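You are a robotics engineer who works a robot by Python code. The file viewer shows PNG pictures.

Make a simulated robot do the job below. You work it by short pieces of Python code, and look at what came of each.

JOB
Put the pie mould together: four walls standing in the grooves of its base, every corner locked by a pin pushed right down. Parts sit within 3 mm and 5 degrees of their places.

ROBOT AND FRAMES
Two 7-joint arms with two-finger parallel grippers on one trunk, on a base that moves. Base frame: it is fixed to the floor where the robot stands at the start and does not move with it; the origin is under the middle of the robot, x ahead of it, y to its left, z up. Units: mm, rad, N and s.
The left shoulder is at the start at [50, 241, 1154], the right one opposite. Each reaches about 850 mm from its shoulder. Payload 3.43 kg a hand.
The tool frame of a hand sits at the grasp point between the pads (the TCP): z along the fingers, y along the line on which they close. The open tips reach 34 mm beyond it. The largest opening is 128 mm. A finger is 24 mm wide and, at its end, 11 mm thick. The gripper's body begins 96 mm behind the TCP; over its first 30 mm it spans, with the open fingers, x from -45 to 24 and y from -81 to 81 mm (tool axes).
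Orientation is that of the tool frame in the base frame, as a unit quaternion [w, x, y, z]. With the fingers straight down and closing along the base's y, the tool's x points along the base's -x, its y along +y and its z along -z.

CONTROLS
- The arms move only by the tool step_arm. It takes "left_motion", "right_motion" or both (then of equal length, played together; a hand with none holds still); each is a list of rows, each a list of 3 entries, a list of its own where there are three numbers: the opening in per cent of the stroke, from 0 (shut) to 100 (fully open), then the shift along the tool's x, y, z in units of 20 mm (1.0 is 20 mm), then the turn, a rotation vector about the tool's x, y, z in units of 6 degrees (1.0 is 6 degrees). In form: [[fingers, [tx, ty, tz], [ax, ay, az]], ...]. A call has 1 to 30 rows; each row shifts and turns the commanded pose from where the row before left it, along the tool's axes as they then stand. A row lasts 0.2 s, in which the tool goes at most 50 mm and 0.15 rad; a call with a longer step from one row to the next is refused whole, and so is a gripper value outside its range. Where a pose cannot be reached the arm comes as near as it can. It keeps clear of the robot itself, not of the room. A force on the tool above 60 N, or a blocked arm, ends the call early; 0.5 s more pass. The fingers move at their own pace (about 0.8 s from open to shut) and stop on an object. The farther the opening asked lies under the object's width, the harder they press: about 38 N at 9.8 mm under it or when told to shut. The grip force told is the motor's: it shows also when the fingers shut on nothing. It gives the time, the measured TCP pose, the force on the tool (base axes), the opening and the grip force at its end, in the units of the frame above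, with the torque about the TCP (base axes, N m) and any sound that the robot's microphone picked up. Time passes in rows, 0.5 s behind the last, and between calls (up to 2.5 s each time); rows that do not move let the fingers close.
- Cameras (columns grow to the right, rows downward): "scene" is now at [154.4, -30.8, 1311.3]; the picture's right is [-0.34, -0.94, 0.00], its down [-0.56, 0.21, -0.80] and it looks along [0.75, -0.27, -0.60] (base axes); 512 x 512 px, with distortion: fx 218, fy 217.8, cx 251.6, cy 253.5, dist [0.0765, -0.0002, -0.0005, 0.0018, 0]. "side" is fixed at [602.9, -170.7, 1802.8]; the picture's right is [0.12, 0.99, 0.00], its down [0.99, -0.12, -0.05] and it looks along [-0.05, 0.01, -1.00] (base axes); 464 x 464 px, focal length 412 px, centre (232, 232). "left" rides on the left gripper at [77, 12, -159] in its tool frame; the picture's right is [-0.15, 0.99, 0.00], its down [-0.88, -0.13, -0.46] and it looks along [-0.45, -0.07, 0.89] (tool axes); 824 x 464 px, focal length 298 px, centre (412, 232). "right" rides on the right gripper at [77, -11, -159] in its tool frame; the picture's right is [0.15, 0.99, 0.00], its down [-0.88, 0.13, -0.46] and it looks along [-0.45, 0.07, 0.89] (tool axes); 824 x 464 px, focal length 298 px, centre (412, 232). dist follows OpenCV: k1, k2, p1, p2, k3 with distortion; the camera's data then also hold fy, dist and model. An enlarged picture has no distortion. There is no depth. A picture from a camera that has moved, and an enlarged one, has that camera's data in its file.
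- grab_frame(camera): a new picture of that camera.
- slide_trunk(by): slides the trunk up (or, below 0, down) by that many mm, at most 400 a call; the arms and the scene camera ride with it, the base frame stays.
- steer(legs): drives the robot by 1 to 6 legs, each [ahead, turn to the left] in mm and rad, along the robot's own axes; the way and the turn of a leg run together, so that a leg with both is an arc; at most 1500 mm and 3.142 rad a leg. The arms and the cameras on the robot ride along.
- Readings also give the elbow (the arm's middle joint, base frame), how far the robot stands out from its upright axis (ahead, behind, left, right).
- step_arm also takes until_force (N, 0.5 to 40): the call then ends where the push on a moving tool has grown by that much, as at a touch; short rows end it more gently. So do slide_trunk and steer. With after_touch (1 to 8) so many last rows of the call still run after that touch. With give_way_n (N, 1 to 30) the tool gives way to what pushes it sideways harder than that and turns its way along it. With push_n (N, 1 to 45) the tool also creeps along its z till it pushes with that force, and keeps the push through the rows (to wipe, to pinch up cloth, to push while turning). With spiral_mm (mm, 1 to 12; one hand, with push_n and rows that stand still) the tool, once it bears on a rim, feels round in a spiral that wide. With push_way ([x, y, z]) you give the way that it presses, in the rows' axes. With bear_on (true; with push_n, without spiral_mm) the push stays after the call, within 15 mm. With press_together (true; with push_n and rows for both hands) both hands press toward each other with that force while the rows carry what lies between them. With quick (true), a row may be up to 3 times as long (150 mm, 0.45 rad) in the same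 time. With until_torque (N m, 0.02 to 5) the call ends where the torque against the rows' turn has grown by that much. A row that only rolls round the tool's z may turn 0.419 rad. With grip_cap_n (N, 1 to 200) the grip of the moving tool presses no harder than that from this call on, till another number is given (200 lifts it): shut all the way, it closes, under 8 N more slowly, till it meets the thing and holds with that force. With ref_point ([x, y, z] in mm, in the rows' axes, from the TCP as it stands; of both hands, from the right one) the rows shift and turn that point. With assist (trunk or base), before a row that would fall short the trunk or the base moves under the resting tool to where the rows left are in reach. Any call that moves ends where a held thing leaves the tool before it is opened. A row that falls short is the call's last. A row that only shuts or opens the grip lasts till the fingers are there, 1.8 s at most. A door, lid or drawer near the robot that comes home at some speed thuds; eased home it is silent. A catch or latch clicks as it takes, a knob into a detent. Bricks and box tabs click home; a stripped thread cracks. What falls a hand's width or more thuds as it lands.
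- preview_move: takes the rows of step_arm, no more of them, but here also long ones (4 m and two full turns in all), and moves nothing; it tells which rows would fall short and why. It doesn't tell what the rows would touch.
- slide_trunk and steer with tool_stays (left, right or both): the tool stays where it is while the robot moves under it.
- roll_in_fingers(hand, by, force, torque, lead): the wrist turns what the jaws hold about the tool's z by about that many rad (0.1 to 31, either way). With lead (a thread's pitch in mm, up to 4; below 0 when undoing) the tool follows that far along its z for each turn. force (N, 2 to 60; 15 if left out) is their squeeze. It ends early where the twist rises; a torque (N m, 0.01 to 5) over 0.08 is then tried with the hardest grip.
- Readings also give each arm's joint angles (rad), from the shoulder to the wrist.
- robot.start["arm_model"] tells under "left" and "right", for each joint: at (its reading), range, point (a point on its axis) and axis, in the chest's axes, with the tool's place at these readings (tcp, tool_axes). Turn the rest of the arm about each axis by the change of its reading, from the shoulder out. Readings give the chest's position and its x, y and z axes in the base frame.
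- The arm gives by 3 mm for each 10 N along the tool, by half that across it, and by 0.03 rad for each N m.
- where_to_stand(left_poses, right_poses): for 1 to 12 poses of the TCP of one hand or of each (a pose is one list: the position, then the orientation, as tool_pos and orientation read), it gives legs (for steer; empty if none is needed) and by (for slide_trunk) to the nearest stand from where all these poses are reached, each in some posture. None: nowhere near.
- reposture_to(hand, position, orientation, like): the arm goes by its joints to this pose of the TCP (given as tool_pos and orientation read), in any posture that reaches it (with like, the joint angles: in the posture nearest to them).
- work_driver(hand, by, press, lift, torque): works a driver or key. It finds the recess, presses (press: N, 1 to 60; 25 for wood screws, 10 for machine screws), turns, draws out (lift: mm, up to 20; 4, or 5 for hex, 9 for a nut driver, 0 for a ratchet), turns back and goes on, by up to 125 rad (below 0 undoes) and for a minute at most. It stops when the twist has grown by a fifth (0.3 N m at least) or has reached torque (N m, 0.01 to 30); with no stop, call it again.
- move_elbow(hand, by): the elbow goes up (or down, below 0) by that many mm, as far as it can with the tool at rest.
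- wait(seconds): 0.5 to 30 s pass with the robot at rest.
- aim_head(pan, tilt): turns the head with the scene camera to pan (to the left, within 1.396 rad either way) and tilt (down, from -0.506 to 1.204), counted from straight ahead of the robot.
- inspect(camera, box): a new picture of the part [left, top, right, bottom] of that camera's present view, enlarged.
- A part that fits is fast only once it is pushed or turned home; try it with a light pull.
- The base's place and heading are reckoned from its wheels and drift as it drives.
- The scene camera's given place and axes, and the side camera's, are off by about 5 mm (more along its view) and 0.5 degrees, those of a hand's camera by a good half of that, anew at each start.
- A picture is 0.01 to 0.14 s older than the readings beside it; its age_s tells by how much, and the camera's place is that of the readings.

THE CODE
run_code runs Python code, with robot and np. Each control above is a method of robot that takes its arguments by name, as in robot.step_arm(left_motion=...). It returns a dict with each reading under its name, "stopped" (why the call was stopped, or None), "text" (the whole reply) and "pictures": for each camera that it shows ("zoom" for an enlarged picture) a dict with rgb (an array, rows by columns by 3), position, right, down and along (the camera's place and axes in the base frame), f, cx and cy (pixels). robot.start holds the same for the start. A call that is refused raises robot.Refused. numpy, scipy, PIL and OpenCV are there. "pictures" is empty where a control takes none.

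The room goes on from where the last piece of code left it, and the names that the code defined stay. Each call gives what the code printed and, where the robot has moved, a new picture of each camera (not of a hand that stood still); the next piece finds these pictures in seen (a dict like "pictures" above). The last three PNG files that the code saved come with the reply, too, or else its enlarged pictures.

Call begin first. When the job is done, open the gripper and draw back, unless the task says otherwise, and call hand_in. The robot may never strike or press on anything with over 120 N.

Request:
begin()

```text
The code runs in /workdir/runs/start0.
time_s: 0.0
left_tool_pos: [363.5, 79.8, 1028.8]
left_orientation: [0.001, 0.0, 1.0, 0.0]
left_contact_force: [0.7, -0.8, 0.0]
left_torque: [-0.01, -0.04, 0.0]
left_grip_width: 128.1
left_gripper_force: 0.0
left_joint angles: [1.669, 0.485, -1.307, 1.974, -1.365, 1.819, -1.614]
left_elbow: [331.5, 368.5, 1186.6]
right_tool_pos: [366.0, -327.2, 1048.0]
right_orientation: [0.0, 0.0, 1.0, 0.0]
right_contact_force: [0.0, 0.0, 0.3]
right_torque: [0.0, 0.0, -0.02]
right_grip_width: 127.9
right_gripper_force: 0.1
right_joint angles: [-0.281, 2.164, 0.447, 2.046, -1.014, 1.407, -2.494]
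right_elbow: [115.1, -492.9, 1321.0]
trunk travel left (down, up): [-325.0, 76.0]
robot x, y, heading: [-2.6, -1.9, 0.0]
stands out: [413.0, 280.0, 431.0, 568.0]
chest position: [0.4, -0.7, 1154.4]
chest axes: [[1.0, 0.0, 0.0], [0.0, 1.0, 0.0], [0.0, 0.0, 1.0]]
head pan, tilt: [-0.349, 0.644]
at 0 s; pictures: scene, right, left, side
```

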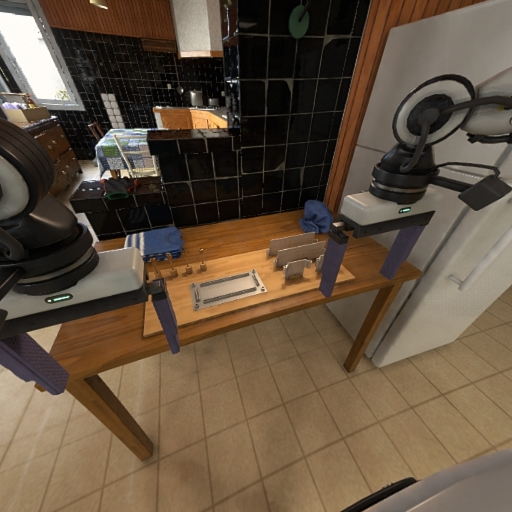

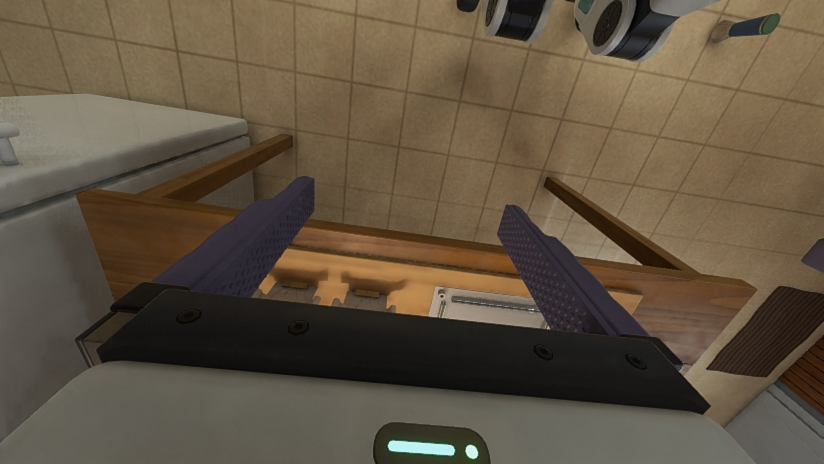

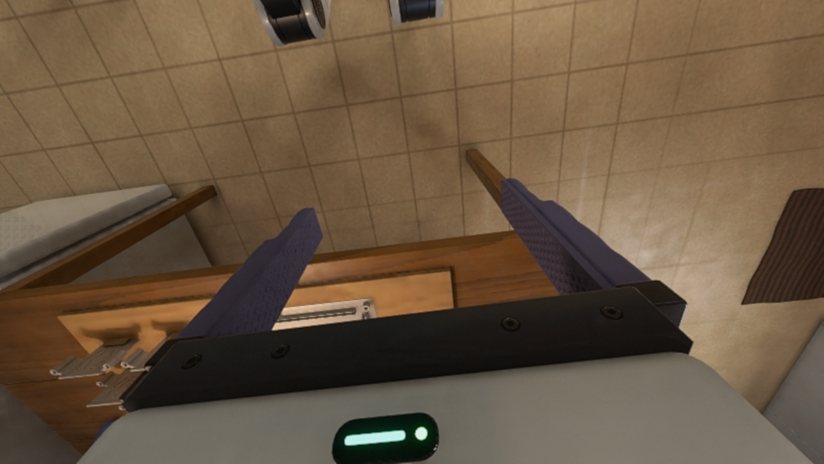

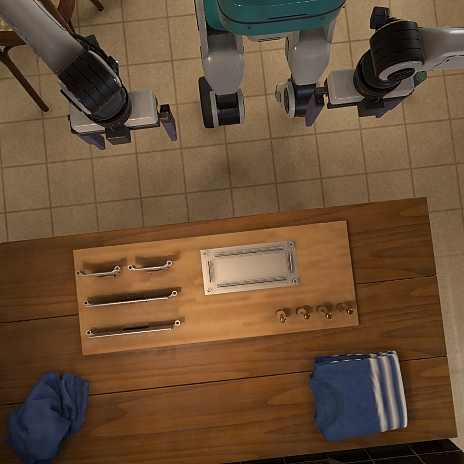

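```python
from PIL import Image
import cv2
print(robot.start.keys())
for k,p in robot.start['pictures'].items():
    print(k,{a:(b if a!='rgb' else b.shape) for a,b in p.items()})
r1=robot.inspect(camera='side',box=[70,235,200,365])
r2=robot.inspect(camera='side',box=[190,220,310,340])
r3=robot.inspect(camera='side',box=[260,260,370,370])
for i,r in enumerate([r1,r2,r3]):
    p=r['pictures']['zoom']
    print({a:(b if a!='rgb' else b.shape) for a,b in p.items()})
    Image.fromarray(p['rgb']).save(f'z{i}.png')
print(robot.start['arm_model'])
```

```text
dict_keys(['stopped', 'text', 'time_s', 'left_tool_pos', 'left_orientation', 'left_contact_force', 'left_torque', 'left_grip_width', 'left_gripper_force', 'left_joint angles', 'left_elbow', 'right_tool_pos', 'right_orientation', 'right_contact_force', 'right_torque', 'right_grip_width', 'right_gripper_force', 'right_joint angles', 'right_elbow', 'trunk travel left (down, up)', 'robot x, y, heading', 'stands out', 'chest position', 'chest axes', 'head pan, tilt', 'pictures', 'arm_model'])
scene {'position': array([ 154.4,  -30.8, 1311.3]), 'right': array([-0.3428, -0.9394,  0.    ]), 'down': array([-0.564 ,  0.2058, -0.7997]), 'along': array([ 0.7512, -0.2741, -0.6004]), 'f': 218.0, 'cx': 251.6, 'cy': 253.5, 'fy': 217.8, 'dist': array([ 0.0765, -0.0002, -0.0005,  0.0018,  0.    ]), 'model': 'radial', 'age_s': 0.121, 'rgb': (512, 512, 3)}
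right {'position': array([ 287.6, -337.8, 1206.6]), 'right': array([-1.459e-01,  9.893e-01,  4.000e-04]), 'down': array([0.8805, 0.1296, 0.456 ]), 'along': array([ 0.4511,  0.0669, -0.89  ]), 'f': 298.2, 'cx': 412.0, 'cy': 232.0, 'age_s': 0.112, 'rgb': (464, 824, 3)}
left {'position': array([ 286.1,   91.7, 1189.1]), 'right': array([ 1.476e-01,  9.891e-01, -9.000e-04]), 'down': array([ 0.8807, -0.131 ,  0.4553]), 'along': array([ 0.4502, -0.068 , -0.8903]), 'f': 298.2, 'cx': 412.0, 'cy': 232.0, 'age_s': 0.118, 'rgb': (464, 824, 3)}
side {'position': array([ 602.9, -170.7, 1802.8]), 'right': array([0.1227, 0.9924, 0.    ]), 'down': array([ 0.9913, -0.1225, -0.049 ]), 'along': array([-0.0486,  0.006 , -0.9988]), 'f': 411.8, 'cx': 232.0, 'cy': 232.0, 'age_s': 0.12, 'rgb': (464, 464, 3)}
{'position': array([ 602.9, -170.7, 1802.8]), 'right': array([0.1227, 0.9924, 0.    ]), 'down': array([ 0.9913, -0.1225, -0.049 ]), 'along': array([-0.0486,  0.006 , -0.9988]), 'f': 1469.8, 'cx': 578.2, 'cy': -10.7, 'age_s': 0.12, 'rgb': (464, 464, 3)}
{'position': array([ 602.9, -170.7, 1802.8]), 'right': array([0.1227, 0.9924, 0.    ]), 'down': array([ 0.9913, -0.1225, -0.049 ]), 'along': array([-0.0486,  0.006 , -0.9988]), 'f': 1592.3, 'cx': 162.4, 'cy': 46.4, 'age_s': 0.12, 'rgb': (464, 464, 3)}
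{'position': array([ 602.9, -170.7, 1802.8]), 'right': array([0.1227, 0.9924, 0.    ]), 'down': array([ 0.9913, -0.1225, -0.049 ]), 'along': array([-0.0486,  0.006 , -0.9988]), 'f': 1737.0, 'cx': -118.1, 'cy': -118.1, 'age_s': 0.12, 'rgb': (464, 464, 3)}
{'left': {'at': [1.66888, 0.48468, -1.30743, 1.97362, -1.36432, 1.81811, -1.61495], 'range': [[-1.15192, 2.96706], [-0.40143, 2.56563], [-2.56563, 2.56563], [0.03491, 2.51327], [-2.86234, 2.86234], [-2.00713, 2.00713], [-3.00197, 3.00197]], 'point': [[50.0, 176.7, 0.0], [50.0, 241.1, 0.0], [131.9, 284.5, 8.1], [331.4, 368.5, 32.9], [355.1, 277.4, 60.4], [363.9, 79.8, 110.4], [363.9, 79.8, 55.4]], 'axis': [[0.0, -1.0, 0.0], [-0.0979, 0.0, 0.9952], [-0.8806, -0.4659, -0.0866], [0.2152, -0.2304, -0.949], [-0.0432, 0.9686, -0.2449], [0.999, 0.0444, -0.0002], [0.0002, 0.0002, 1.0]], 'slides': [False, False, False, False, False, False, False], 'tcp': [363.8, 79.7, -125.6], 'tool_axes': [[-1.0, -0.0002, 0.0002], [-0.0002, 1.0, -0.0002], [-0.0002, -0.0002, -1.0]]}, 'right': {'at': [-0.28047, 2.16456, 0.44663, 2.04622, -1.01456, 1.40761, -2.49477], 'range': [[-1.15192, 2.96706], [-0.40143, 2.56563], [-2.56563, 2.56563], [0.03491, 2.51327], [-2.86234, 2.86234], [-2.00713, 2.00713], [-3.00197, 3.00197]], 'point': [[50.0, -176.8, 0.0], [50.0, -241.2, 0.0], [64.4, -318.2, 50.0], [117.3, -493.3, 168.5], [204.5, -448.7, 163.4], [365.2, -327.5, 130.3], [365.3, -327.5, 75.3]], 'axis': [[0.0, -1.0, 0.0], [-0.9609, 0.0, 0.2768], [0.1549, -0.8289, 0.5376], [-0.2081, 0.5046, 0.8379], [0.7877, 0.5943, -0.1622], [-0.6023, 0.7983, -0.0002], [0.0004, 0.0, -1.0]], 'slides': [False, False, False, False, False, False, False], 'tcp': [365.3, -327.5, -105.7], 'tool_axes': [[-1.0, 0.0004, -0.0004], [0.0004, 1.0, 0.0], [0.0004, 0.0, -1.0]]}}
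at 0 s; pictures: z0.png, z1.png, z2.png
```

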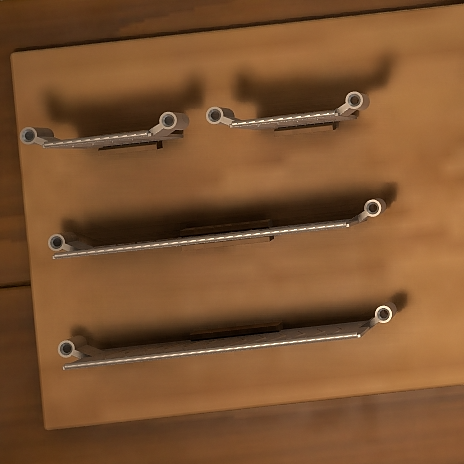

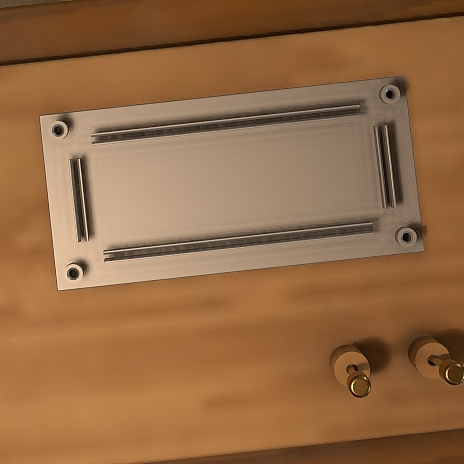

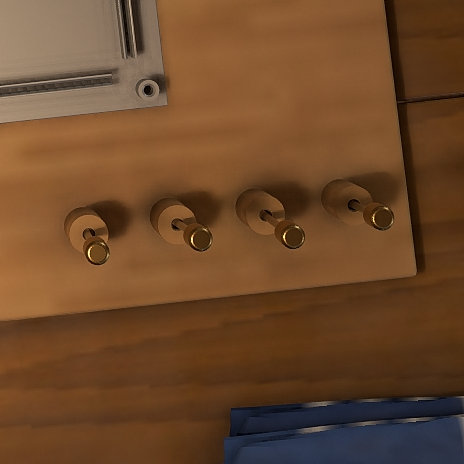

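```python
r1=robot.inspect(camera='scene',box=[255,215,345,305])
r2=robot.inspect(camera='scene',box=[185,250,275,340])
r3=robot.inspect(camera='scene',box=[140,225,225,310])
for i,r in enumerate([r1,r2,r3]):
    p=r['pictures']['zoom']
    print({a:(b if a!='rgb' else b.shape) for a,b in p.items()})
    Image.fromarray(p['rgb']).resize((1024,1024),Image.LANCZOS).save(f'z{i}.png')
```

```text
{'position': array([ 154.4,  -30.8, 1311.3]), 'right': array([-0.3428, -0.9394,  0.    ]), 'down': array([-0.564 ,  0.2058, -0.7997]), 'along': array([ 0.7512, -0.2741, -0.6004]), 'f': 1243.5, 'cx': -15.9, 'cy': 219.0, 'age_s': 0.121, 'rgb': (512, 512, 3)}
{'position': array([ 154.4,  -30.8, 1311.3]), 'right': array([-0.3428, -0.9394,  0.    ]), 'down': array([-0.564 ,  0.2058, -0.7997]), 'along': array([ 0.7512, -0.2741, -0.6004]), 'f': 1245.5, 'cx': 378.2, 'cy': 21.5, 'age_s': 0.121, 'rgb': (512, 512, 3)}
{'position': array([ 154.4,  -30.8, 1311.3]), 'right': array([-0.3428, -0.9394,  0.    ]), 'down': array([-0.564 ,  0.2058, -0.7997]), 'along': array([ 0.7512, -0.2741, -0.6004]), 'f': 1317.0, 'cx': 667.2, 'cy': 171.9, 'age_s': 0.121, 'rgb': (512, 512, 3)}
at 0 s; pictures: z0.png, z1.png, z2.png
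```

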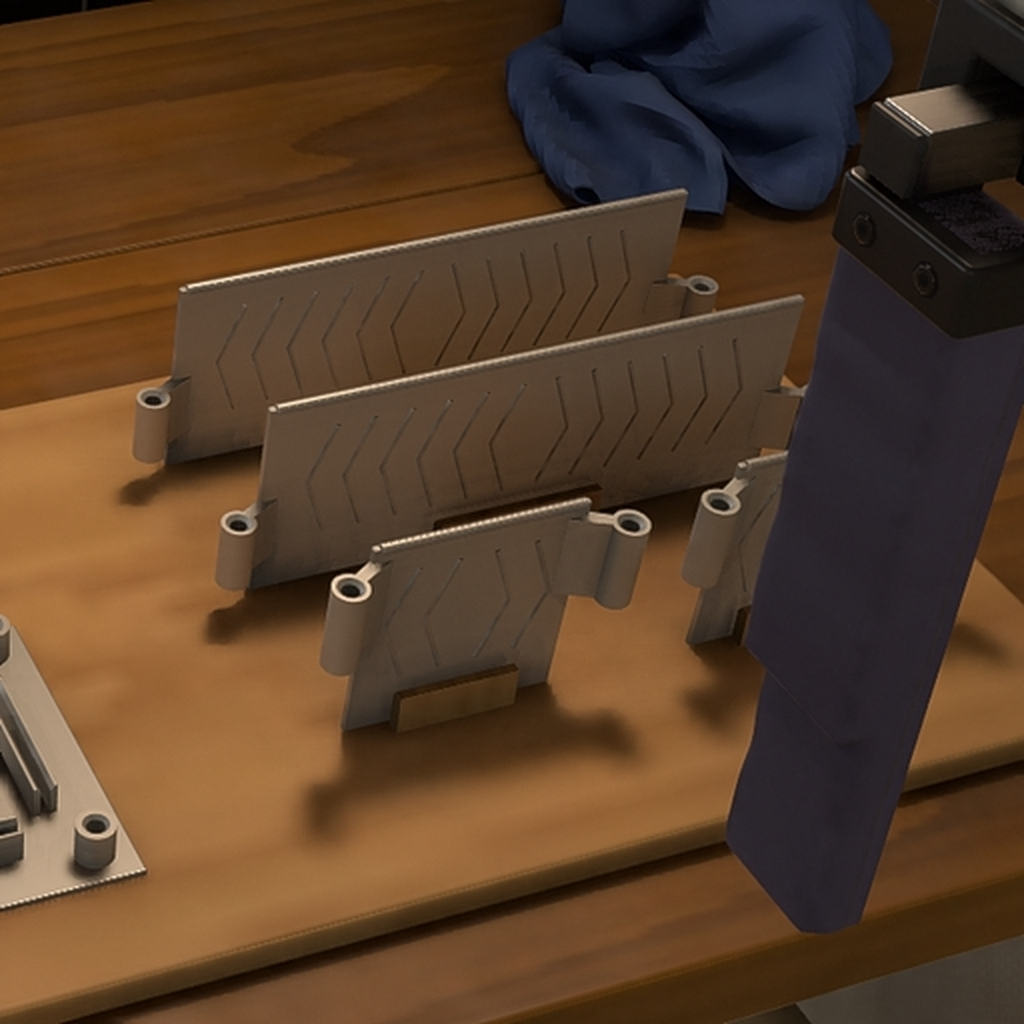

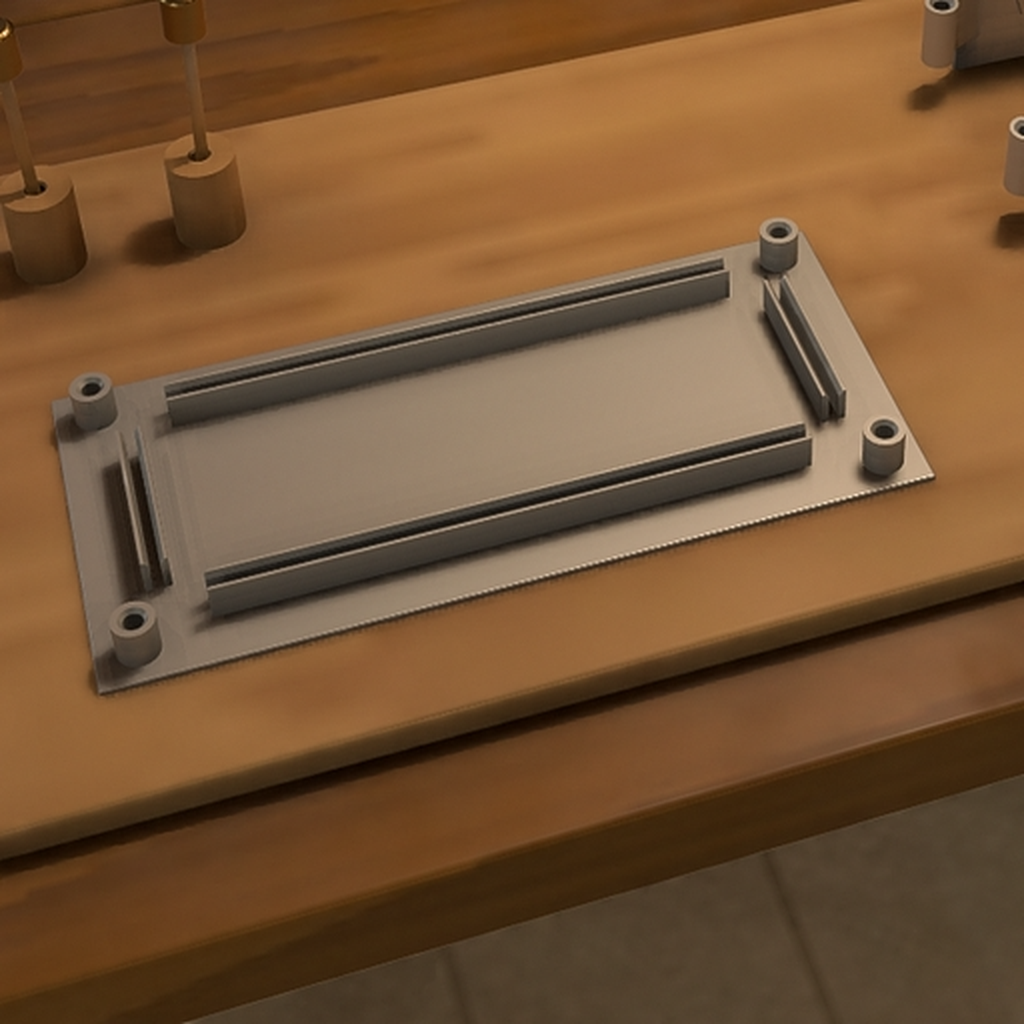

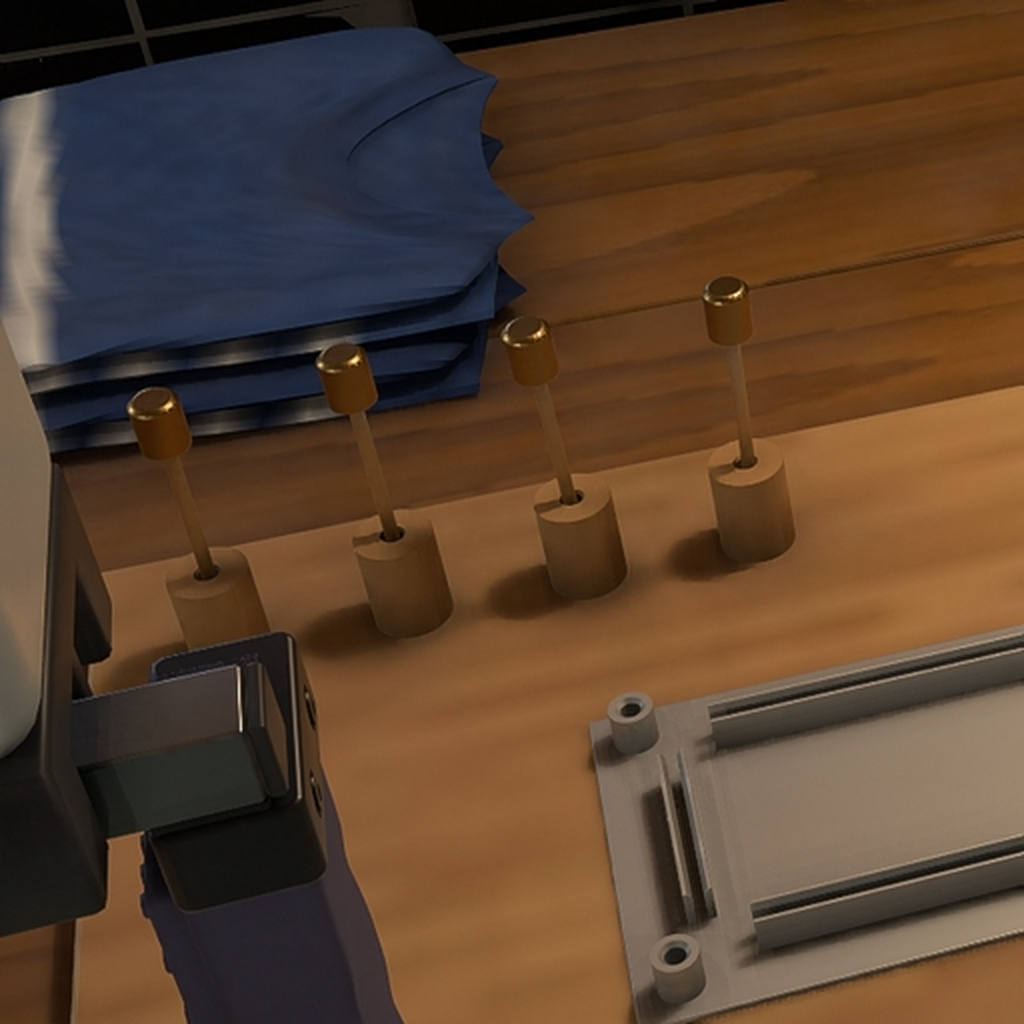

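```python
from scipy.spatial.transform import Rotation as Rot
np.set_printoptions(precision=2,suppress=True,linewidth=160)
def ray(p,u,v):
    d=p['along']+p['right']*(u-p['cx'])/p['f']+p['down']*(v-p['cy'])/p.get('fy',p['f'])
    return np.array(p['position'],float),d/np.linalg.norm(d)
def tri(rays):
    A=np.zeros((3,3));b=np.zeros(3)
    for o,d in rays:
        M=np.eye(3)-np.outer(d,d);A+=M;b+=M@o
    X=np.linalg.solve(A,b)
    return X,[float(np.linalg.norm(np.cross(X-o,d))) for o,d in rays]
def proj(p,X):
    d=np.asarray(X,float)-p['position'];z=d@p['along']
    return np.array([p['cx']+p['f']*(d@p['right'])/z,p['cy']+p['f']*(d@p['down'])/z]).T
def onz(p,u,v,z):
    o,d=ray(p,u,v);return o+d*(z-o[2])/d[2]
S=dict(robot.start['pictures']['side']);C=dict(robot.start['pictures']['scene']);C.pop('fy')
def cam(b,f,cx,cy): 
    q=dict(b);q.update(f=f,cx=cx,cy=cy);return q
s0=cam(S,1469.8,578.2,-10.7);s1=cam(S,1592.3,162.4,46.4);s2=cam(S,1737,-118.1,-118.1)
c0=cam(C,1243.5*2,-15.9*2,219*2);c1=cam(C,1245.5*2,378.2*2,21.5*2);c2=cam(C,1317*2,667.2*2,171.9*2)
for n,a,pa,b,pb in [('sock nr',s1,(59,129),c1,(884,430)),('sock nl',s1,(390,94),c1,(133,621)),('sock fl',s1,(406,237),c1,(90,387)),('sock fr',s1,(74,272),c1,(779,231)),
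 ('plate nr',s1,(40,115),c1,(935,476)),('plate nl',s1,(405,76),c1,(99,692)),('plate fl',s1,(424,251),c1,(52,402)),
 ('pin1',s2,(97,252),c2,(726,290)),('pin2',s2,(201,239),c2,(526,330)),('pin3',s2,(293,237),c2,(342,357)),('pin4',s2,(381,217),c2,(154,404)),
 ('holder1',s2,(89,233),c2,(745,462)),
 ('L1 kn l',s0,(373,208),c0,(238,521)),('L2 kn l',s0,(384,314),c0,(152,398)),('L2 kn r',s0,(67,349),c0,(702,285)),
 ('L1 top l',s0,(349,224),c0,(270,408)),('L1 top r',s0,(53,257),c0,(802,298)),('L2 top l',s0,(360,335),c0,(180,290)),('L2 top r',s0,(63,368),c0,(686,192)),
 ('S1 kn l',s0,(355,100),c0,(351,587)),('S1 kn r',s0,(215,115),c0,(631,520)),('S2 kn l',s0,(170,120),c0,(720,501)),('S1 top l',s0,(338,113),c0,(373,551)),('S1 top r',s0,(231,125),c0,(590,502))]:
    X,e=tri([ray(a,*pa),ray(b,*pb)]);print(n,X,np.round(e,1))
```

```text
sock nr [ 598.58 -232.75  812.34] [2.2 2.2]
sock nl [601.69 -26.62 813.02] [1.4 1.4]
sock fl [690.65 -28.21 812.65] [1.4 1.4]
sock fr [ 687.28 -234.47  811.75] [1.8 1.8]
plate nr [ 588.36 -244.31  800.04] [2.2 2.2]
plate nl [591.55 -14.56 802.07] [1.1 1.1]
plate fl [701.74 -16.71 800.21] [1.1 1.1]
pin1 [764.3  -76.37 887.91] [1.2 1.2]
pin2 [764.14 -22.13 888.11] [0.7 0.7]
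pin3 [768.99  25.45 887.89] [0.4 0.4]
pin4 [764.31  72.44 888.13] [0.4 0.4]
holder1 [763.94 -73.39 827.79] [1.1 1.1]
L1 kn l [ 682.47 -313.73  834.4 ] [2.3 2.3]
L2 kn l [ 751.67 -314.91  833.38] [2. 2.]
L2 kn r [ 749.19 -523.26  832.15] [2.1 2.1]
L1 top l [ 687.66 -324.25  871.05] [2.4 2.4]
L1 top r [ 685.86 -512.03  868.98] [2.6 2.6]
L2 top l [ 757.35 -325.68  869.73] [2.3 2.3]
L2 top r [ 755.24 -513.53  868.62] [2.3 2.3]
S1 kn l [ 610.81 -312.5   865.48] [2.3 2.3]
S1 kn r [ 609.65 -401.62  865.63] [2.7 2.7]
S2 kn l [ 609.2  -430.83  864.96] [2.4 2.4]
S1 top l [ 617.81 -322.99  870.03] [2.8 2.8]
S1 top r [ 616.98 -391.59  869.44] [2.4 2.4]
at 0 s; pictures: none, as the robot has not moved
```

```python
r=robot.steer(legs=[[220,0]])
print(r['text'])
r=robot.aim_head(pan=-0.35,tilt=0.85)
```

```text
time_s: 1.6
left_tool_pos: [591.5, 81.5, 1026.8]
left_orientation: [-0.002, -0.001, 1.0, 0.001]
left_contact_force: [1.0, 0.4, 0.3]
left_torque: [0.01, 0.1, -0.01]
left_grip_width: 128.1
left_gripper_force: 0.0
left_joint angles: [1.669, 0.485, -1.307, 1.972, -1.363, 1.819, -1.616]
left_elbow: [555.1, 369.9, 1188.3]
right_tool_pos: [592.3, -327.0, 1047.0]
right_orientation: [-0.003, 0.0, 1.0, -0.001]
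right_contact_force: [1.5, -0.1, -0.2]
right_torque: [0.0, 0.06, 0.0]
right_grip_width: 127.9
right_gripper_force: 0.0
right_joint angles: [-0.283, 2.166, 0.447, 2.044, -1.014, 1.408, -2.496]
right_elbow: [341.8, -489.4, 1320.1]
trunk travel left (down, up): [-325.0, 76.0]
robot x, y, heading: [225.3, 1.8, -0.003]
stands out: [416.0, 280.0, 431.0, 568.0]
chest position: [226.9, 0.7, 1153.9]
chest axes: [[1.0, 0.0009, -0.0028], [-0.0009, 1.0, 0.0], [0.0028, 0.0, 1.0]]
head pan, tilt: [-0.349, 0.646]
at 3 s; pictures: scene, right, left, side
```

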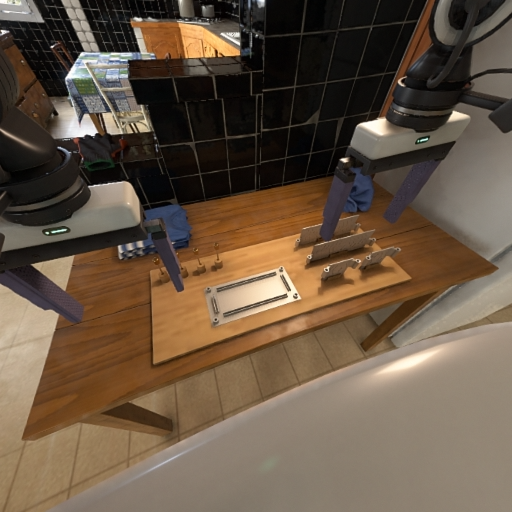

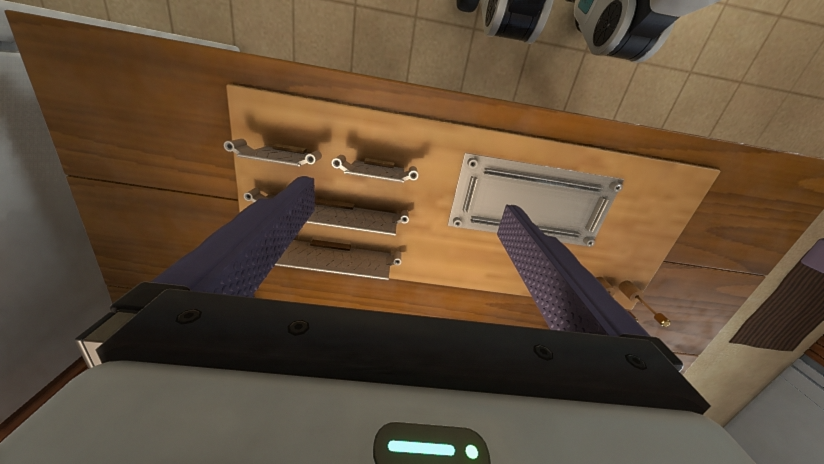

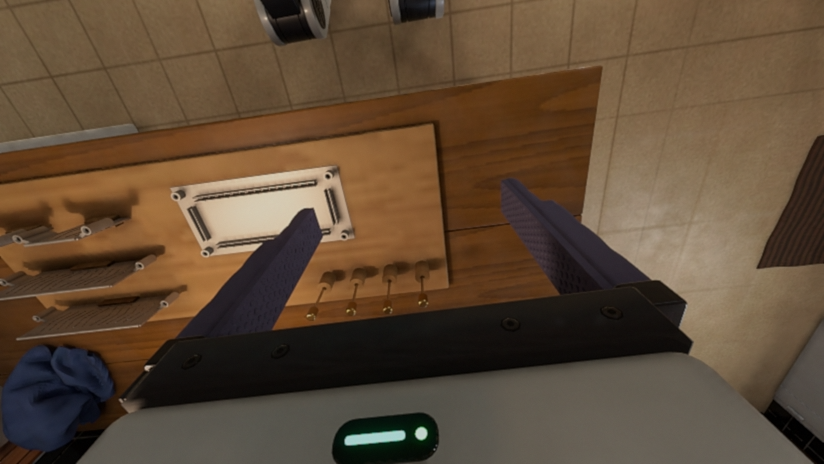

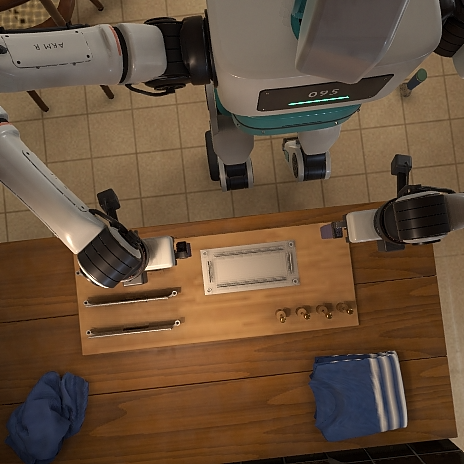

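```python
import pickle
R0=np.diag([-1.,1,-1])
def RY(yaw): return Rot.from_euler('z',yaw,degrees=True).as_matrix()@R0
def q2R(q): return Rot.from_quat([q[1],q[2],q[3],q[0]]).as_matrix()
def R2q(R):
    q=Rot.from_matrix(R).as_quat();return [q[3],q[0],q[1],q[2]]
st={'r':r}
grip={'left':100,'right':100}
def pose(h,r=None):
    r=r or st['r'];return np.array(r[h+'_tool_pos'],float),q2R(r[h+'_orientation'])
def mkrows(p0,Ra,p1,Rb,g,step=30,astep=0.13,n=None,rv=None):
    if rv is None: rv=Rot.from_matrix(Rb@Ra.T).as_rotvec()
    d=np.asarray(p1,float)-p0
    if n is None: n=max(1,int(np.ceil(np.linalg.norm(d)/step)),int(np.ceil(np.linalg.norm(rv)/astep)))
    rows=[];R=Ra.copy()
    for i in range(n):
        rows.append([g,list(map(float,R.T@d/n/20)),list(map(float,R.T@rv/n/np.radians(6)))])
        R=Rot.from_rotvec(rv/n).as_matrix()@R
    return rows
def do(h,rows,**kw):
    r=None
    for i in range(0,len(rows),30):
        r=robot.step_arm(**{h+'_motion':rows[i:i+30]},**kw);st['r']=r
        if r['stopped']: print('STOPPED',r['stopped']);break
    return r
def show(h,r=None):
    r=r or st['r'];p,R=pose(h,r)
    e=Rot.from_matrix(R@R0.T).as_euler('zyx',degrees=True)
    print(h,'t',r['time_s'],'p',p,'yaw/ty/tx',e,'F',r[h+'_contact_force'],'T',r[h+'_torque'],'w',r[h+'_grip_width'],'gf',r[h+'_gripper_force'])
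def move(h,p=None,R=None,g=None,step=30,astep=0.13,hold=0,rv=None,**kw):
    p0,Ra=pose(h)
    if p is None:p=p0
    if R is None:R=Ra
    if np.isscalar(R):R=RY(R)
    if g is not None: grip[h]=g
    rows=mkrows(p0,Ra,p,R,grip[h],step,astep,rv=rv)+[[grip[h],[0,0,0],[0,0,0]]]*hold
    return do(h,rows,**kw)
def prev(h,wps):
    p0,Ra=pose(h);rows=[]
    for p,y in wps:
        Rb=RY(y) if np.isscalar(y) else y
        rows+=mkrows(p0,Ra,p,Rb,grip[h],n=1);p0=np.array(p,float);Ra=Rb
    return robot.preview_move(**{h+'_motion':rows})['text']
print(prev('right',[([690,-420,980],-90),([690,-420,870],-90),([757,-420,870],-90),([757,-420,980],-90),([690,-130,980],-180),([690,-130,980],-270),([690,-130,870],-270)]))
print(prev('right',[([690,-420,980],-90),([617,-460,870],-90),([645,-30,980],-180),([645,-30,870],-180),([764,72,900],-90)]))
r=move('left',[520,260,1060]);show('left')
print(r['text'])
```

```text
right hand would fall short: row 5, 6, 7 (row 5: joint 1, 2 at its end (1 is at the shoulder); short by 18.0 mm and 0.087 rad; another posture of the arm reaches the last pose; with assist the robot looks for a place from which the rows are in reach)
right hand would fall short: row 3, 4, 5 (row 3: joint 1, 2 at its end (1 is at the shoulder); short by 92.0 mm and 0.314 rad; another posture of the arm reaches the last pose; with assist the robot looks for a place from which the rows are in reach)
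left t 4.5 p [ 520.   260.3 1061.7] yaw/ty/tx [-0.11  0.   -0.23] F [0.1, -0.5, -0.3] T [-0.01, 0.0, 0.02] w 128.1 gf 0.0
time_s: 4.5
left_tool_pos: [520.0, 260.3, 1061.7]
left_orientation: [0.0, 0.001, 1.0, -0.002]
left_contact_force: [0.1, -0.5, -0.3]
left_torque: [-0.01, 0.0, 0.02]
left_grip_width: 128.1
left_gripper_force: 0.0
left_joint angles: [1.813, 1.168, -1.248, 2.299, -1.115, 1.897, -1.916]
left_elbow: [410.2, 523.2, 1193.7]
right_tool_pos: [590.7, -325.6, 1047.4]
right_orientation: [-0.001, 0.0, 1.0, 0.0]
right_contact_force: [0.3, 0.5, 0.1]
right_torque: [-0.01, 0.02, -0.02]
right_grip_width: 127.9
right_gripper_force: 0.1
right_joint angles: [-0.279, 2.164, 0.447, 2.046, -1.014, 1.408, -2.496]
right_elbow: [341.8, -489.4, 1320.1]
left joints allow a turn about the tool's z of: [1.047, -5.061]
trunk travel left (down, up): [-325.0, 76.0]
robot x, y, heading: [225.8, 1.8, -0.005]
stands out: [413.0, 280.0, 582.0, 568.0]
chest position: [225.7, 0.0, 1153.4]
chest axes: [[1.0, 0.0009, -0.0001], [-0.0009, 1.0, 0.0001], [0.0001, -0.0001, 1.0]]
head pan, tilt: [-0.349, 0.852]
at 4 s; pictures: scene, left, side
```

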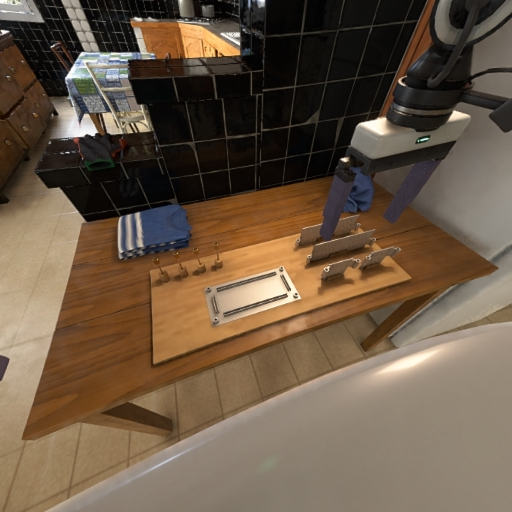

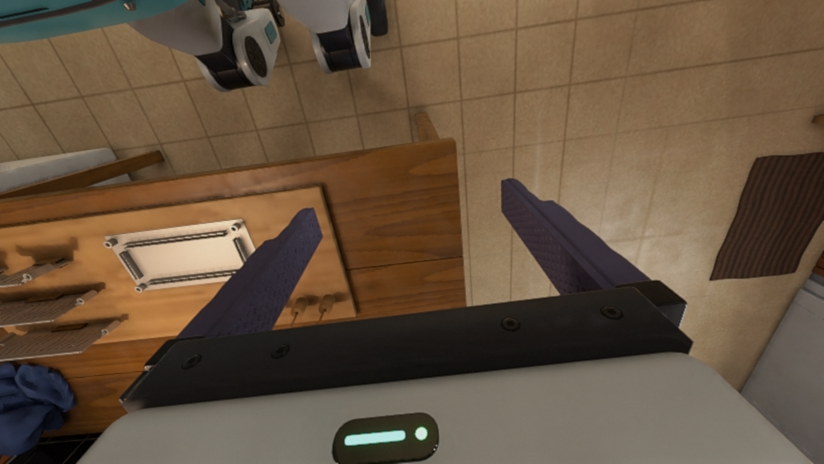

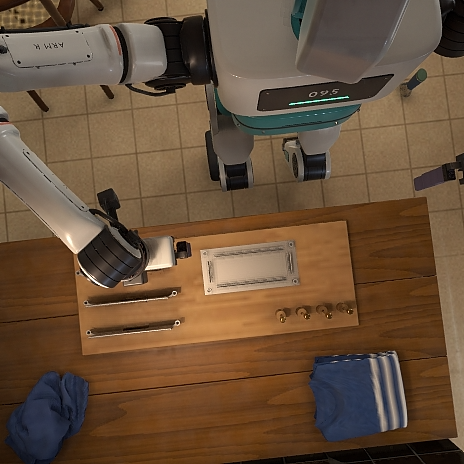

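```python
from scipy.optimize import least_squares
AM=robot.start['arm_model']
def fk(h,q,r=None):
    m=AM[h];R=np.eye(3);t=np.zeros(3);pts=[]
    for i in range(7):
        a=np.array(m['axis'][i]);a/=np.linalg.norm(a);c=np.array(m['point'][i])
        pts.append(R@c+t)
        Ri=Rot.from_rotvec(a*(q[i]-m['at'][i])).as_matrix()
        t=t+R@(c-Ri@c);R=R@Ri
    r=r or st['r'];cp=np.array(r['chest position']);ca=np.array(r['chest axes']).T
    return ca@(R@np.array(m['tcp'])+t)+cp, ca@R@np.array(m['tool_axes']).T,[ca@x+cp for x in pts]
def ik(h,p,Rt,q0,w=0.5):
    lo,hi=np.array(AM[h]['range']).T
    def f(q):
        a,b,_=fk(h,q);return np.r_[a-p,200*Rot.from_matrix(b@Rt.T).as_rotvec(),w*(q-q0)]
    s=least_squares(f,np.clip(q0,lo+.02,hi-.02),bounds=(lo+.01,hi-.01))
    return s.x,np.linalg.norm(s.fun[:6])
print(fk('left',r['left_joint angles'])[:2]);print(fk('right',r['right_joint angles'])[:2])
print(fk('right',r['left_joint angles']))
q0=np.array([1.7,0.9,-1.3,2.0,-1.2,1.8,-1.6])
for p,y in [([690,-420,980],-90),([690,-420,870],-90),([757,-420,870],-90),([617,-460,870],-90),([600,-130,870],-90),([690,-130,870],-90),([690,-130,870],0),([690,-130,870],90),([645,-30,870],0),([645,-30,870],-180),([764,72,900],0),([764,72,900],90),([600,-230,900],0)]:
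    q,e=ik('right',np.array(p,float),RY(y),q0);print(p,y,q,round(e,1),fk('right',q)[2][3])
```

```text
(array([ 521.09,  260.07, 1062.25]), array([[-1., -0., -0.],
       [-0.,  1., -0.],
       [ 0., -0., -1.]]))
(array([ 591.38, -327.07, 1048.17]), array([[-1., -0.,  0.],
       [-0.,  1.,  0.],
       [-0.,  0., -1.]]))
(array([ 521.53, -259.59, 1062.1 ]), array([[-1.,  0., -0.],
       [ 0.,  1.,  0.],
       [ 0.,  0., -1.]]), [array([ 275.86, -176.76, 1153.38]), array([ 275.92, -241.16, 1153.37]), array([ 311.32, -326.64, 1162.08]), array([ 409.51, -518.78, 1192.73]), array([ 456.24, -442.09, 1232.14]), array([ 521.8 , -260.54, 1298.1 ]), array([ 521.81, -260.28, 1243.1 ])])
[690, -420, 980] -90 [ 1.62  1.18 -1.44  1.59 -1.55  1.75 -1.16] 0.0 [ 411.59 -520.41 1162.47]
[690, -420, 870] -90 [ 1.42  1.19 -1.53  1.6  -1.63  1.48 -1.16] 0.0 [ 408.31 -521.49 1134.43]
[757, -420, 870] -90 [ 1.45  0.98 -1.54  1.27 -1.62  1.49 -1.28] 0.0 [ 464.82 -486.71 1131.2 ]
[617, -460, 870] -90 [ 1.42  1.45 -1.55  1.81 -1.62  1.44 -1.21] 0.0 [ 331.64 -546.6  1145.  ]
[600, -130, 870] -90 [ 1.37  0.68 -1.51  2.07 -1.74  1.59 -0.19] 0.0 [ 524.16 -421.08 1103.6 ]
[690, -130, 870] -90 [ 1.43  0.58 -1.53  1.71 -1.7   1.55 -0.44] 0.0 [ 544.21 -392.95 1115.27]
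[690, -130, 870] 0 [ 1.46  0.58 -1.58  1.71 -1.67  1.52 -2.01] 0.0 [ 545.31 -392.98 1124.15]
[690, -130, 870] 90 [ 2.19  0.22 -2.56  2.02 -1.59  0.63 -2.99] 61.7 [ 533.16 -299.07 1317.53]
[645, -30, 870] 0 [ 1.47  0.33 -1.6   1.72 -1.68  1.52 -1.74] 0.0 [ 574.19 -321.84 1121.8 ]
[645, -30, 870] -180 [ 1.33  0.32 -1.44  1.72 -1.79  1.66  1.38] 0.0 [ 568.23 -319.96 1083.99]
[764, 72, 900] 0 [ 1.55 -0.19 -1.61  0.77 -1.56  1.53 -2.18] 0.0 [ 576.39 -162.75 1146.97]
[764, 72, 900] 90 [ 1.83 -0.04 -2.01  1.44 -1.57  1.09 -2.99] 85.7 [ 577.01 -211.53 1223.65]
[600, -230, 900] 0 [ 1.47  1.02 -1.51  2.15 -1.63  1.58 -2.  ] 0.0 [ 455.69 -493.81 1135.44]
at 4 s; pictures: none, as the robot has not moved
```

```python
r=move('right',[570,-320,1090]);show('right')
q,e=ik('right',np.array([600,-230,1070.]),RY(0),q0);print(q,e)
r=robot.reposture_to(hand='right',position=[600,-230,1070],orientation=R2q(RY(0)),like=list(map(float,q)));st['r']=r
print(r['text'])
```

```text
right t 5.3 p [ 570.2 -321.6 1090.4] yaw/ty/tx [ 0.  0. -0.] F [0.0, 0.3, -0.3] T [0.01, 0.02, 0.0] w 127.9 gf 0.0
[ 1.75  0.93 -1.26  2.02 -1.26  1.93 -1.98] 0.0006292355999330223
time_s: 9.5
left_tool_pos: [519.9, 260.0, 1061.3]
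left_orientation: [-0.001, -0.001, 1.0, -0.001]
left_contact_force: [-0.9, -0.6, 0.4]
left_torque: [0.0, -0.01, -0.02]
left_grip_width: 128.1
left_gripper_force: 0.1
left_joint angles: [1.819, 1.164, -1.255, 2.3, -1.117, 1.895, -1.915]
left_elbow: [407.5, 520.6, 1191.7]
right_tool_pos: [600.6, -229.9, 1069.6]
right_orientation: [0.0, 0.001, 1.0, 0.001]
right_contact_force: [0.2, -0.4, -0.6]
right_torque: [-0.04, 0.01, -0.01]
right_grip_width: 127.9
right_gripper_force: 0.0
right_joint angles: [1.761, 0.937, -1.271, 2.019, -1.258, 1.92, -1.981]
right_elbow: [469.1, -478.7, 1197.6]
trunk travel left (down, up): [-325.0, 76.0]
robot x, y, heading: [225.8, 1.8, -0.003]
stands out: [420.0, 280.0, 582.0, 546.0]
chest position: [225.6, 0.0, 1153.6]
chest axes: [[1.0, 0.0009, -0.0001], [-0.0009, 1.0, 0.0], [0.0001, 0.0, 1.0]]
head pan, tilt: [-0.349, 0.852]
at 10 s; pictures: scene, right, side
```

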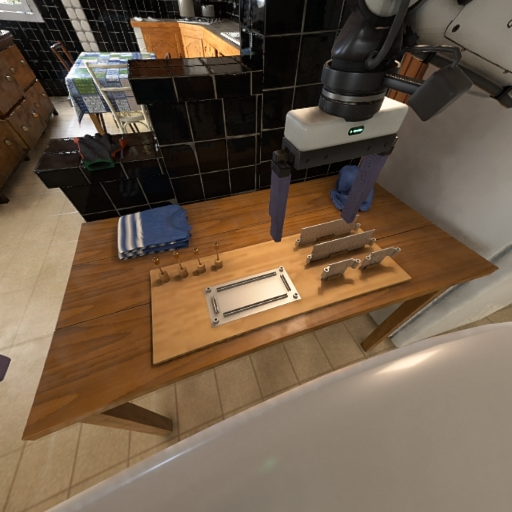

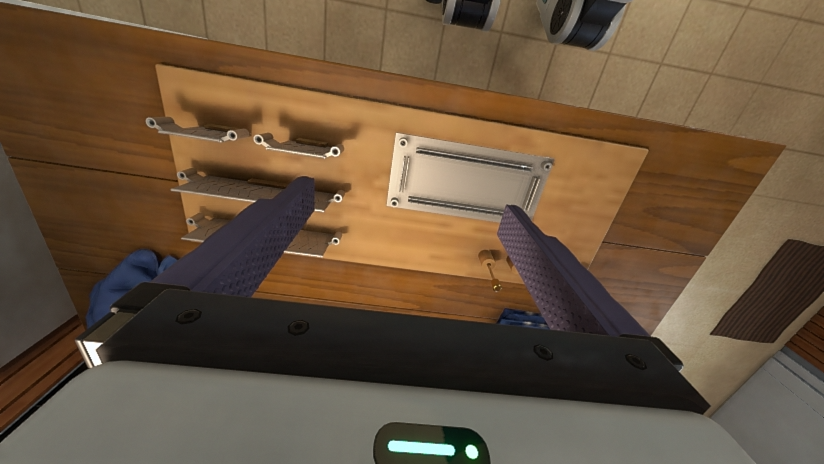

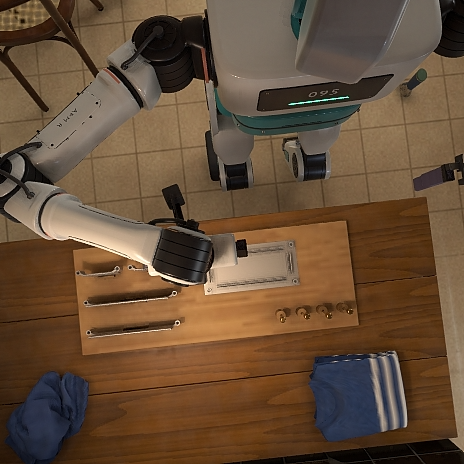

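```python
SIZE={'right':(824,464),'left':(824,464),'scene':(512,512),'side':(464,464)}
def frame(c): 
    r=robot.grab_frame(camera=c);return r['pictures'][c]
def zoom(c,X,half=39,p=None):
    p=p or frame(c);W,H=SIZE[c]
    u,v=proj(p,X)
    if c=='scene':
        x=(u-p['cx'])/p['f'];y=(v-p['cy'])/p['f'];k=1+0.0765*(x*x+y*y);u=p['cx']+p['f']*x*k;v=p['cy']+p['f']*y*k
    hw=half*W/H
    u=np.clip(u,hw,W-hw);v=np.clip(v,half,H-half)
    r=robot.inspect(camera=c,box=[int(round(u-hw)),int(round(v-half)),int(round(u+hw)),int(round(v+half))])
    z=r['pictures']['zoom'];return z
def crop(z,X,s=100,k=2,uv=None,mark=True):
    u,v=proj(z,X) if uv is None else uv
    u0,v0=int(round(u))-s,int(round(v))-s
    im=Image.fromarray(z['rgb']).crop((u0,v0,u0+2*s,v0+2*s)).resize((2*s*k,2*s*k),Image.BICUBIC)
    a=np.array(im)
    if mark: cv2.drawMarker(a,(int((u-u0)*k),int((v-v0)*k)),(255,0,0),cv2.MARKER_CROSS,10,1)
    return a
def sheet(ims,name,cols=4):
    h=max(i.shape[0] for i in ims);w=max(i.shape[1] for i in ims);n=len(ims);rows=(n+cols-1)//cols
    o=np.zeros((rows*h,min(cols,n)*w,3),np.uint8)
    for i,a in enumerate(ims):o[i//cols*h:i//cols*h+a.shape[0],i%cols*w:i%cols*w+a.shape[1]]=a
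    Image.fromarray(o).save(name)
SK={'nr':np.array([598.6,-232.7,812.3]),'nl':np.array([601.7,-26.6,812.5]),'fl':np.array([690.6,-28.2,812.5]),'fr':np.array([687.3,-234.5,812.])}
r=move('right',[670,-130,950],0);show('right')
p=frame('right');zs={k:zoom('right',X,p=p) for k,X in SK.items()}
print({a:(b if a!='rgb' else b.shape) for a,b in zs['nr'].items()})
sheet([crop(zs[k],SK[k],120) for k in SK],'a.png',2)
```

```text
right t 11.2 p [ 668.4 -128.4  948.6] yaw/ty/tx [-0.11  0.23  0.  ] F [-0.2, 0.4, 0.2] T [0.04, 0.0, -0.03] w 127.9 gf 0.1
{'position': array([ 591.5, -138.4, 1108.3]), 'right': array([-0.14,  0.99, -0.  ]), 'down': array([0.88, 0.13, 0.45]), 'along': array([ 0.45,  0.06, -0.89]), 'f': 1774.1, 'cx': 1054.5, 'cy': 1189.7, 'age_s': 0.122, 'rgb': (464, 824, 3)}
at 11 s; pictures: scene, right, side, a.png
```

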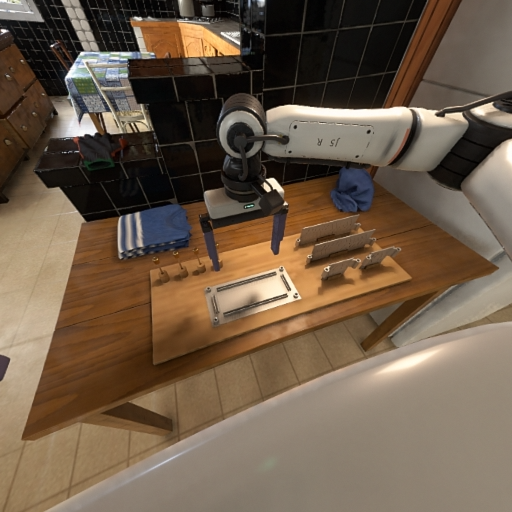

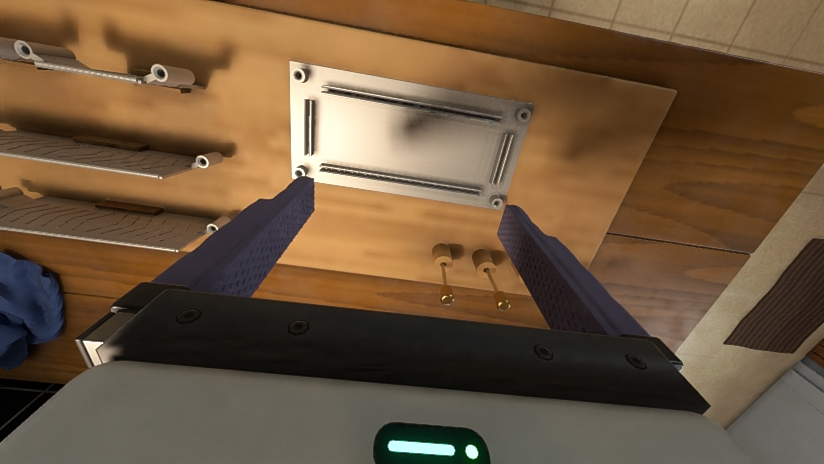

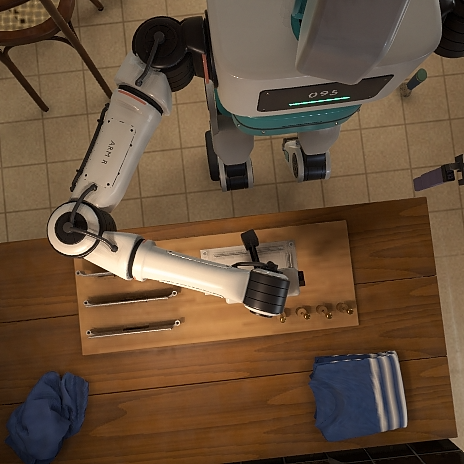

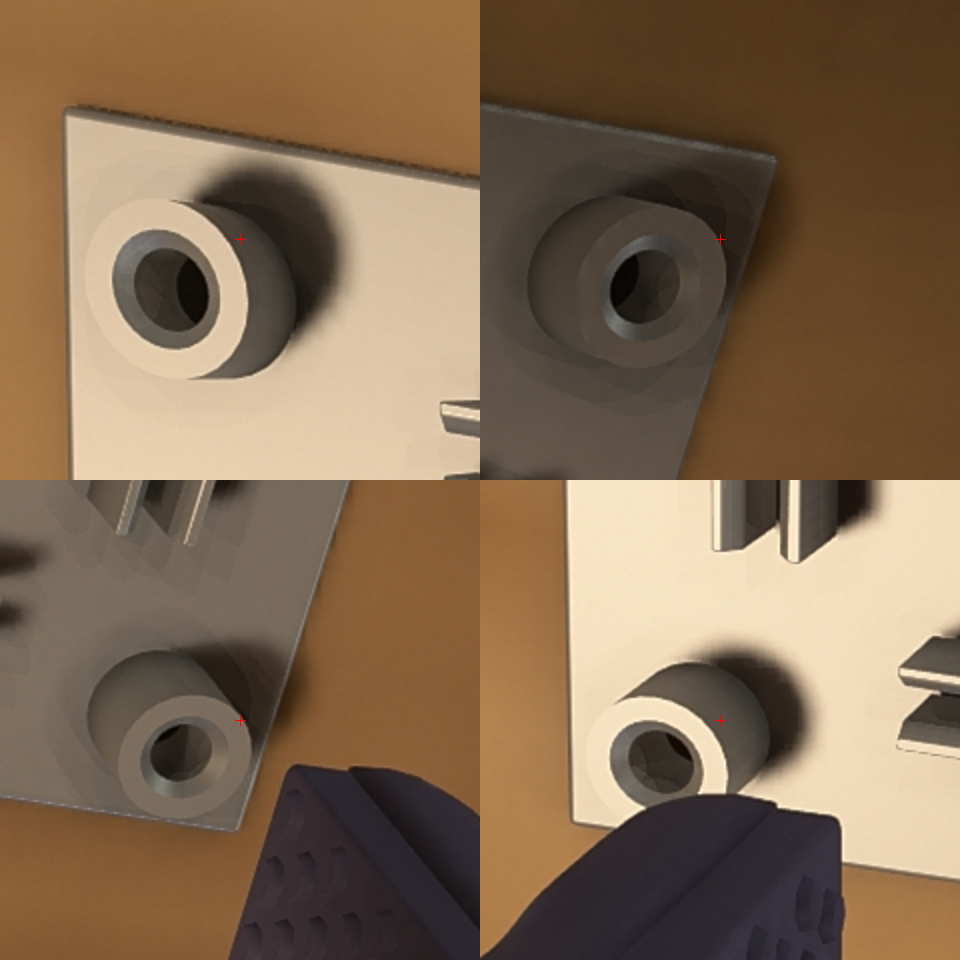

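```python
from scipy import ndimage as ndi
def rect(z,X,half=20,res=0.1,e1=(0,1,0),e2=(1,0,0)):
    # picture on the plane through X: columns along e1, rows along e2
    n=int(round(2*half/res))+1;g=np.linspace(-half,half,n)
    P=np.asarray(X,float)+g[None,:,None]*np.array(e1,float)+g[:,None,None]*np.array(e2,float)
    uv=proj(z,P.reshape(-1,3)).reshape(n,n,2).astype(np.float32)-0.5
    return cv2.remap(z['rgb'],uv[...,0],uv[...,1],cv2.INTER_CUBIC,borderMode=cv2.BORDER_REPLICATE)
def findcirc(z,X,radii=(4.0,6.0),search=10,res=0.1,scales=(0.96,0.98,1,1.02,1.04)):
    half=search+max(radii)+1.5
    im=rect(z,X,half,res);g=np.log(im.astype(np.float32).mean(2)+15)
    gx=ndi.gaussian_filter(g,1.2,order=(0,1));gy=ndi.gaussian_filter(g,1.2,order=(1,0))
    m=np.hypot(gx,gy)+1e-9;w=np.tanh(m/0.02)
    c2=(w*(gx*gx-gy*gy)/m**2).astype(np.float32);s2=(w*2*gx*gy/m**2).astype(np.float32)
    best=None
    for sc in scales:
        k=int(max(radii)*1.1/res)+3;yy,xx=np.mgrid[-k:k+1,-k:k+1];rr=np.hypot(xx,yy)+1e-9
        W=sum(np.exp(-0.5*((rr-R*sc/res)/0.8)**2)/R for R in radii);W/=W.sum()
        sco=cv2.filter2D(c2,-1,(W*(xx*xx-yy*yy)/rr**2).astype(np.float32))+cv2.filter2D(s2,-1,(W*2*xx*yy/rr**2).astype(np.float32))
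        c=im.shape[0]//2;s=int(search/res);sub=sco[c-s:c+s+1,c-s:c+s+1]
        i,j=np.unravel_index(sub.argmax(),sub.shape);i+=c-s;j+=c-s
        if best is None or sco[i,j]>best[0]:
            di=0.5*(sco[i-1,j]-sco[i+1,j])/(sco[i-1,j]-2*sco[i,j]+sco[i+1,j]);dj=0.5*(sco[i,j-1]-sco[i,j+1])/(sco[i,j-1]-2*sco[i,j]+sco[i,j+1])
            best=(float(sco[i,j]),i+np.clip(di,-1,1),j+np.clip(dj,-1,1),sc)
    s,i,j,sc=best;c=im.shape[0]//2
    Y=np.asarray(X,float)+np.array([(i-c)*res,(j-c)*res,0])
    vis=im.copy()
    for R in radii: cv2.circle(vis,(int(j*16),int(i*16)),int(R*sc/res*16),(0,255,0),1,cv2.LINE_AA,4)
    return Y,s,sc,vis
vs=[]
for k in SK:
    Y,s,sc,vis=findcirc(zs[k],SK[k],scales=np.arange(0.9,1.11,0.02));print(k,Y,s,sc);vs.append(vis)
sheet(vs,'a.png',2)
```

```text
nr [ 602.69 -238.21  812.3 ] 0.8480490446090698 0.9800000000000001
nl [605.94 -30.96 812.5 ] 0.6688289642333984 0.9800000000000001
fl [694.79 -32.1  812.5 ] 0.850493311882019 0.9800000000000001
fr [ 692.01 -239.98  812.  ] 0.6144112944602966 0.9800000000000001
at 11 s; pictures: a.png
```

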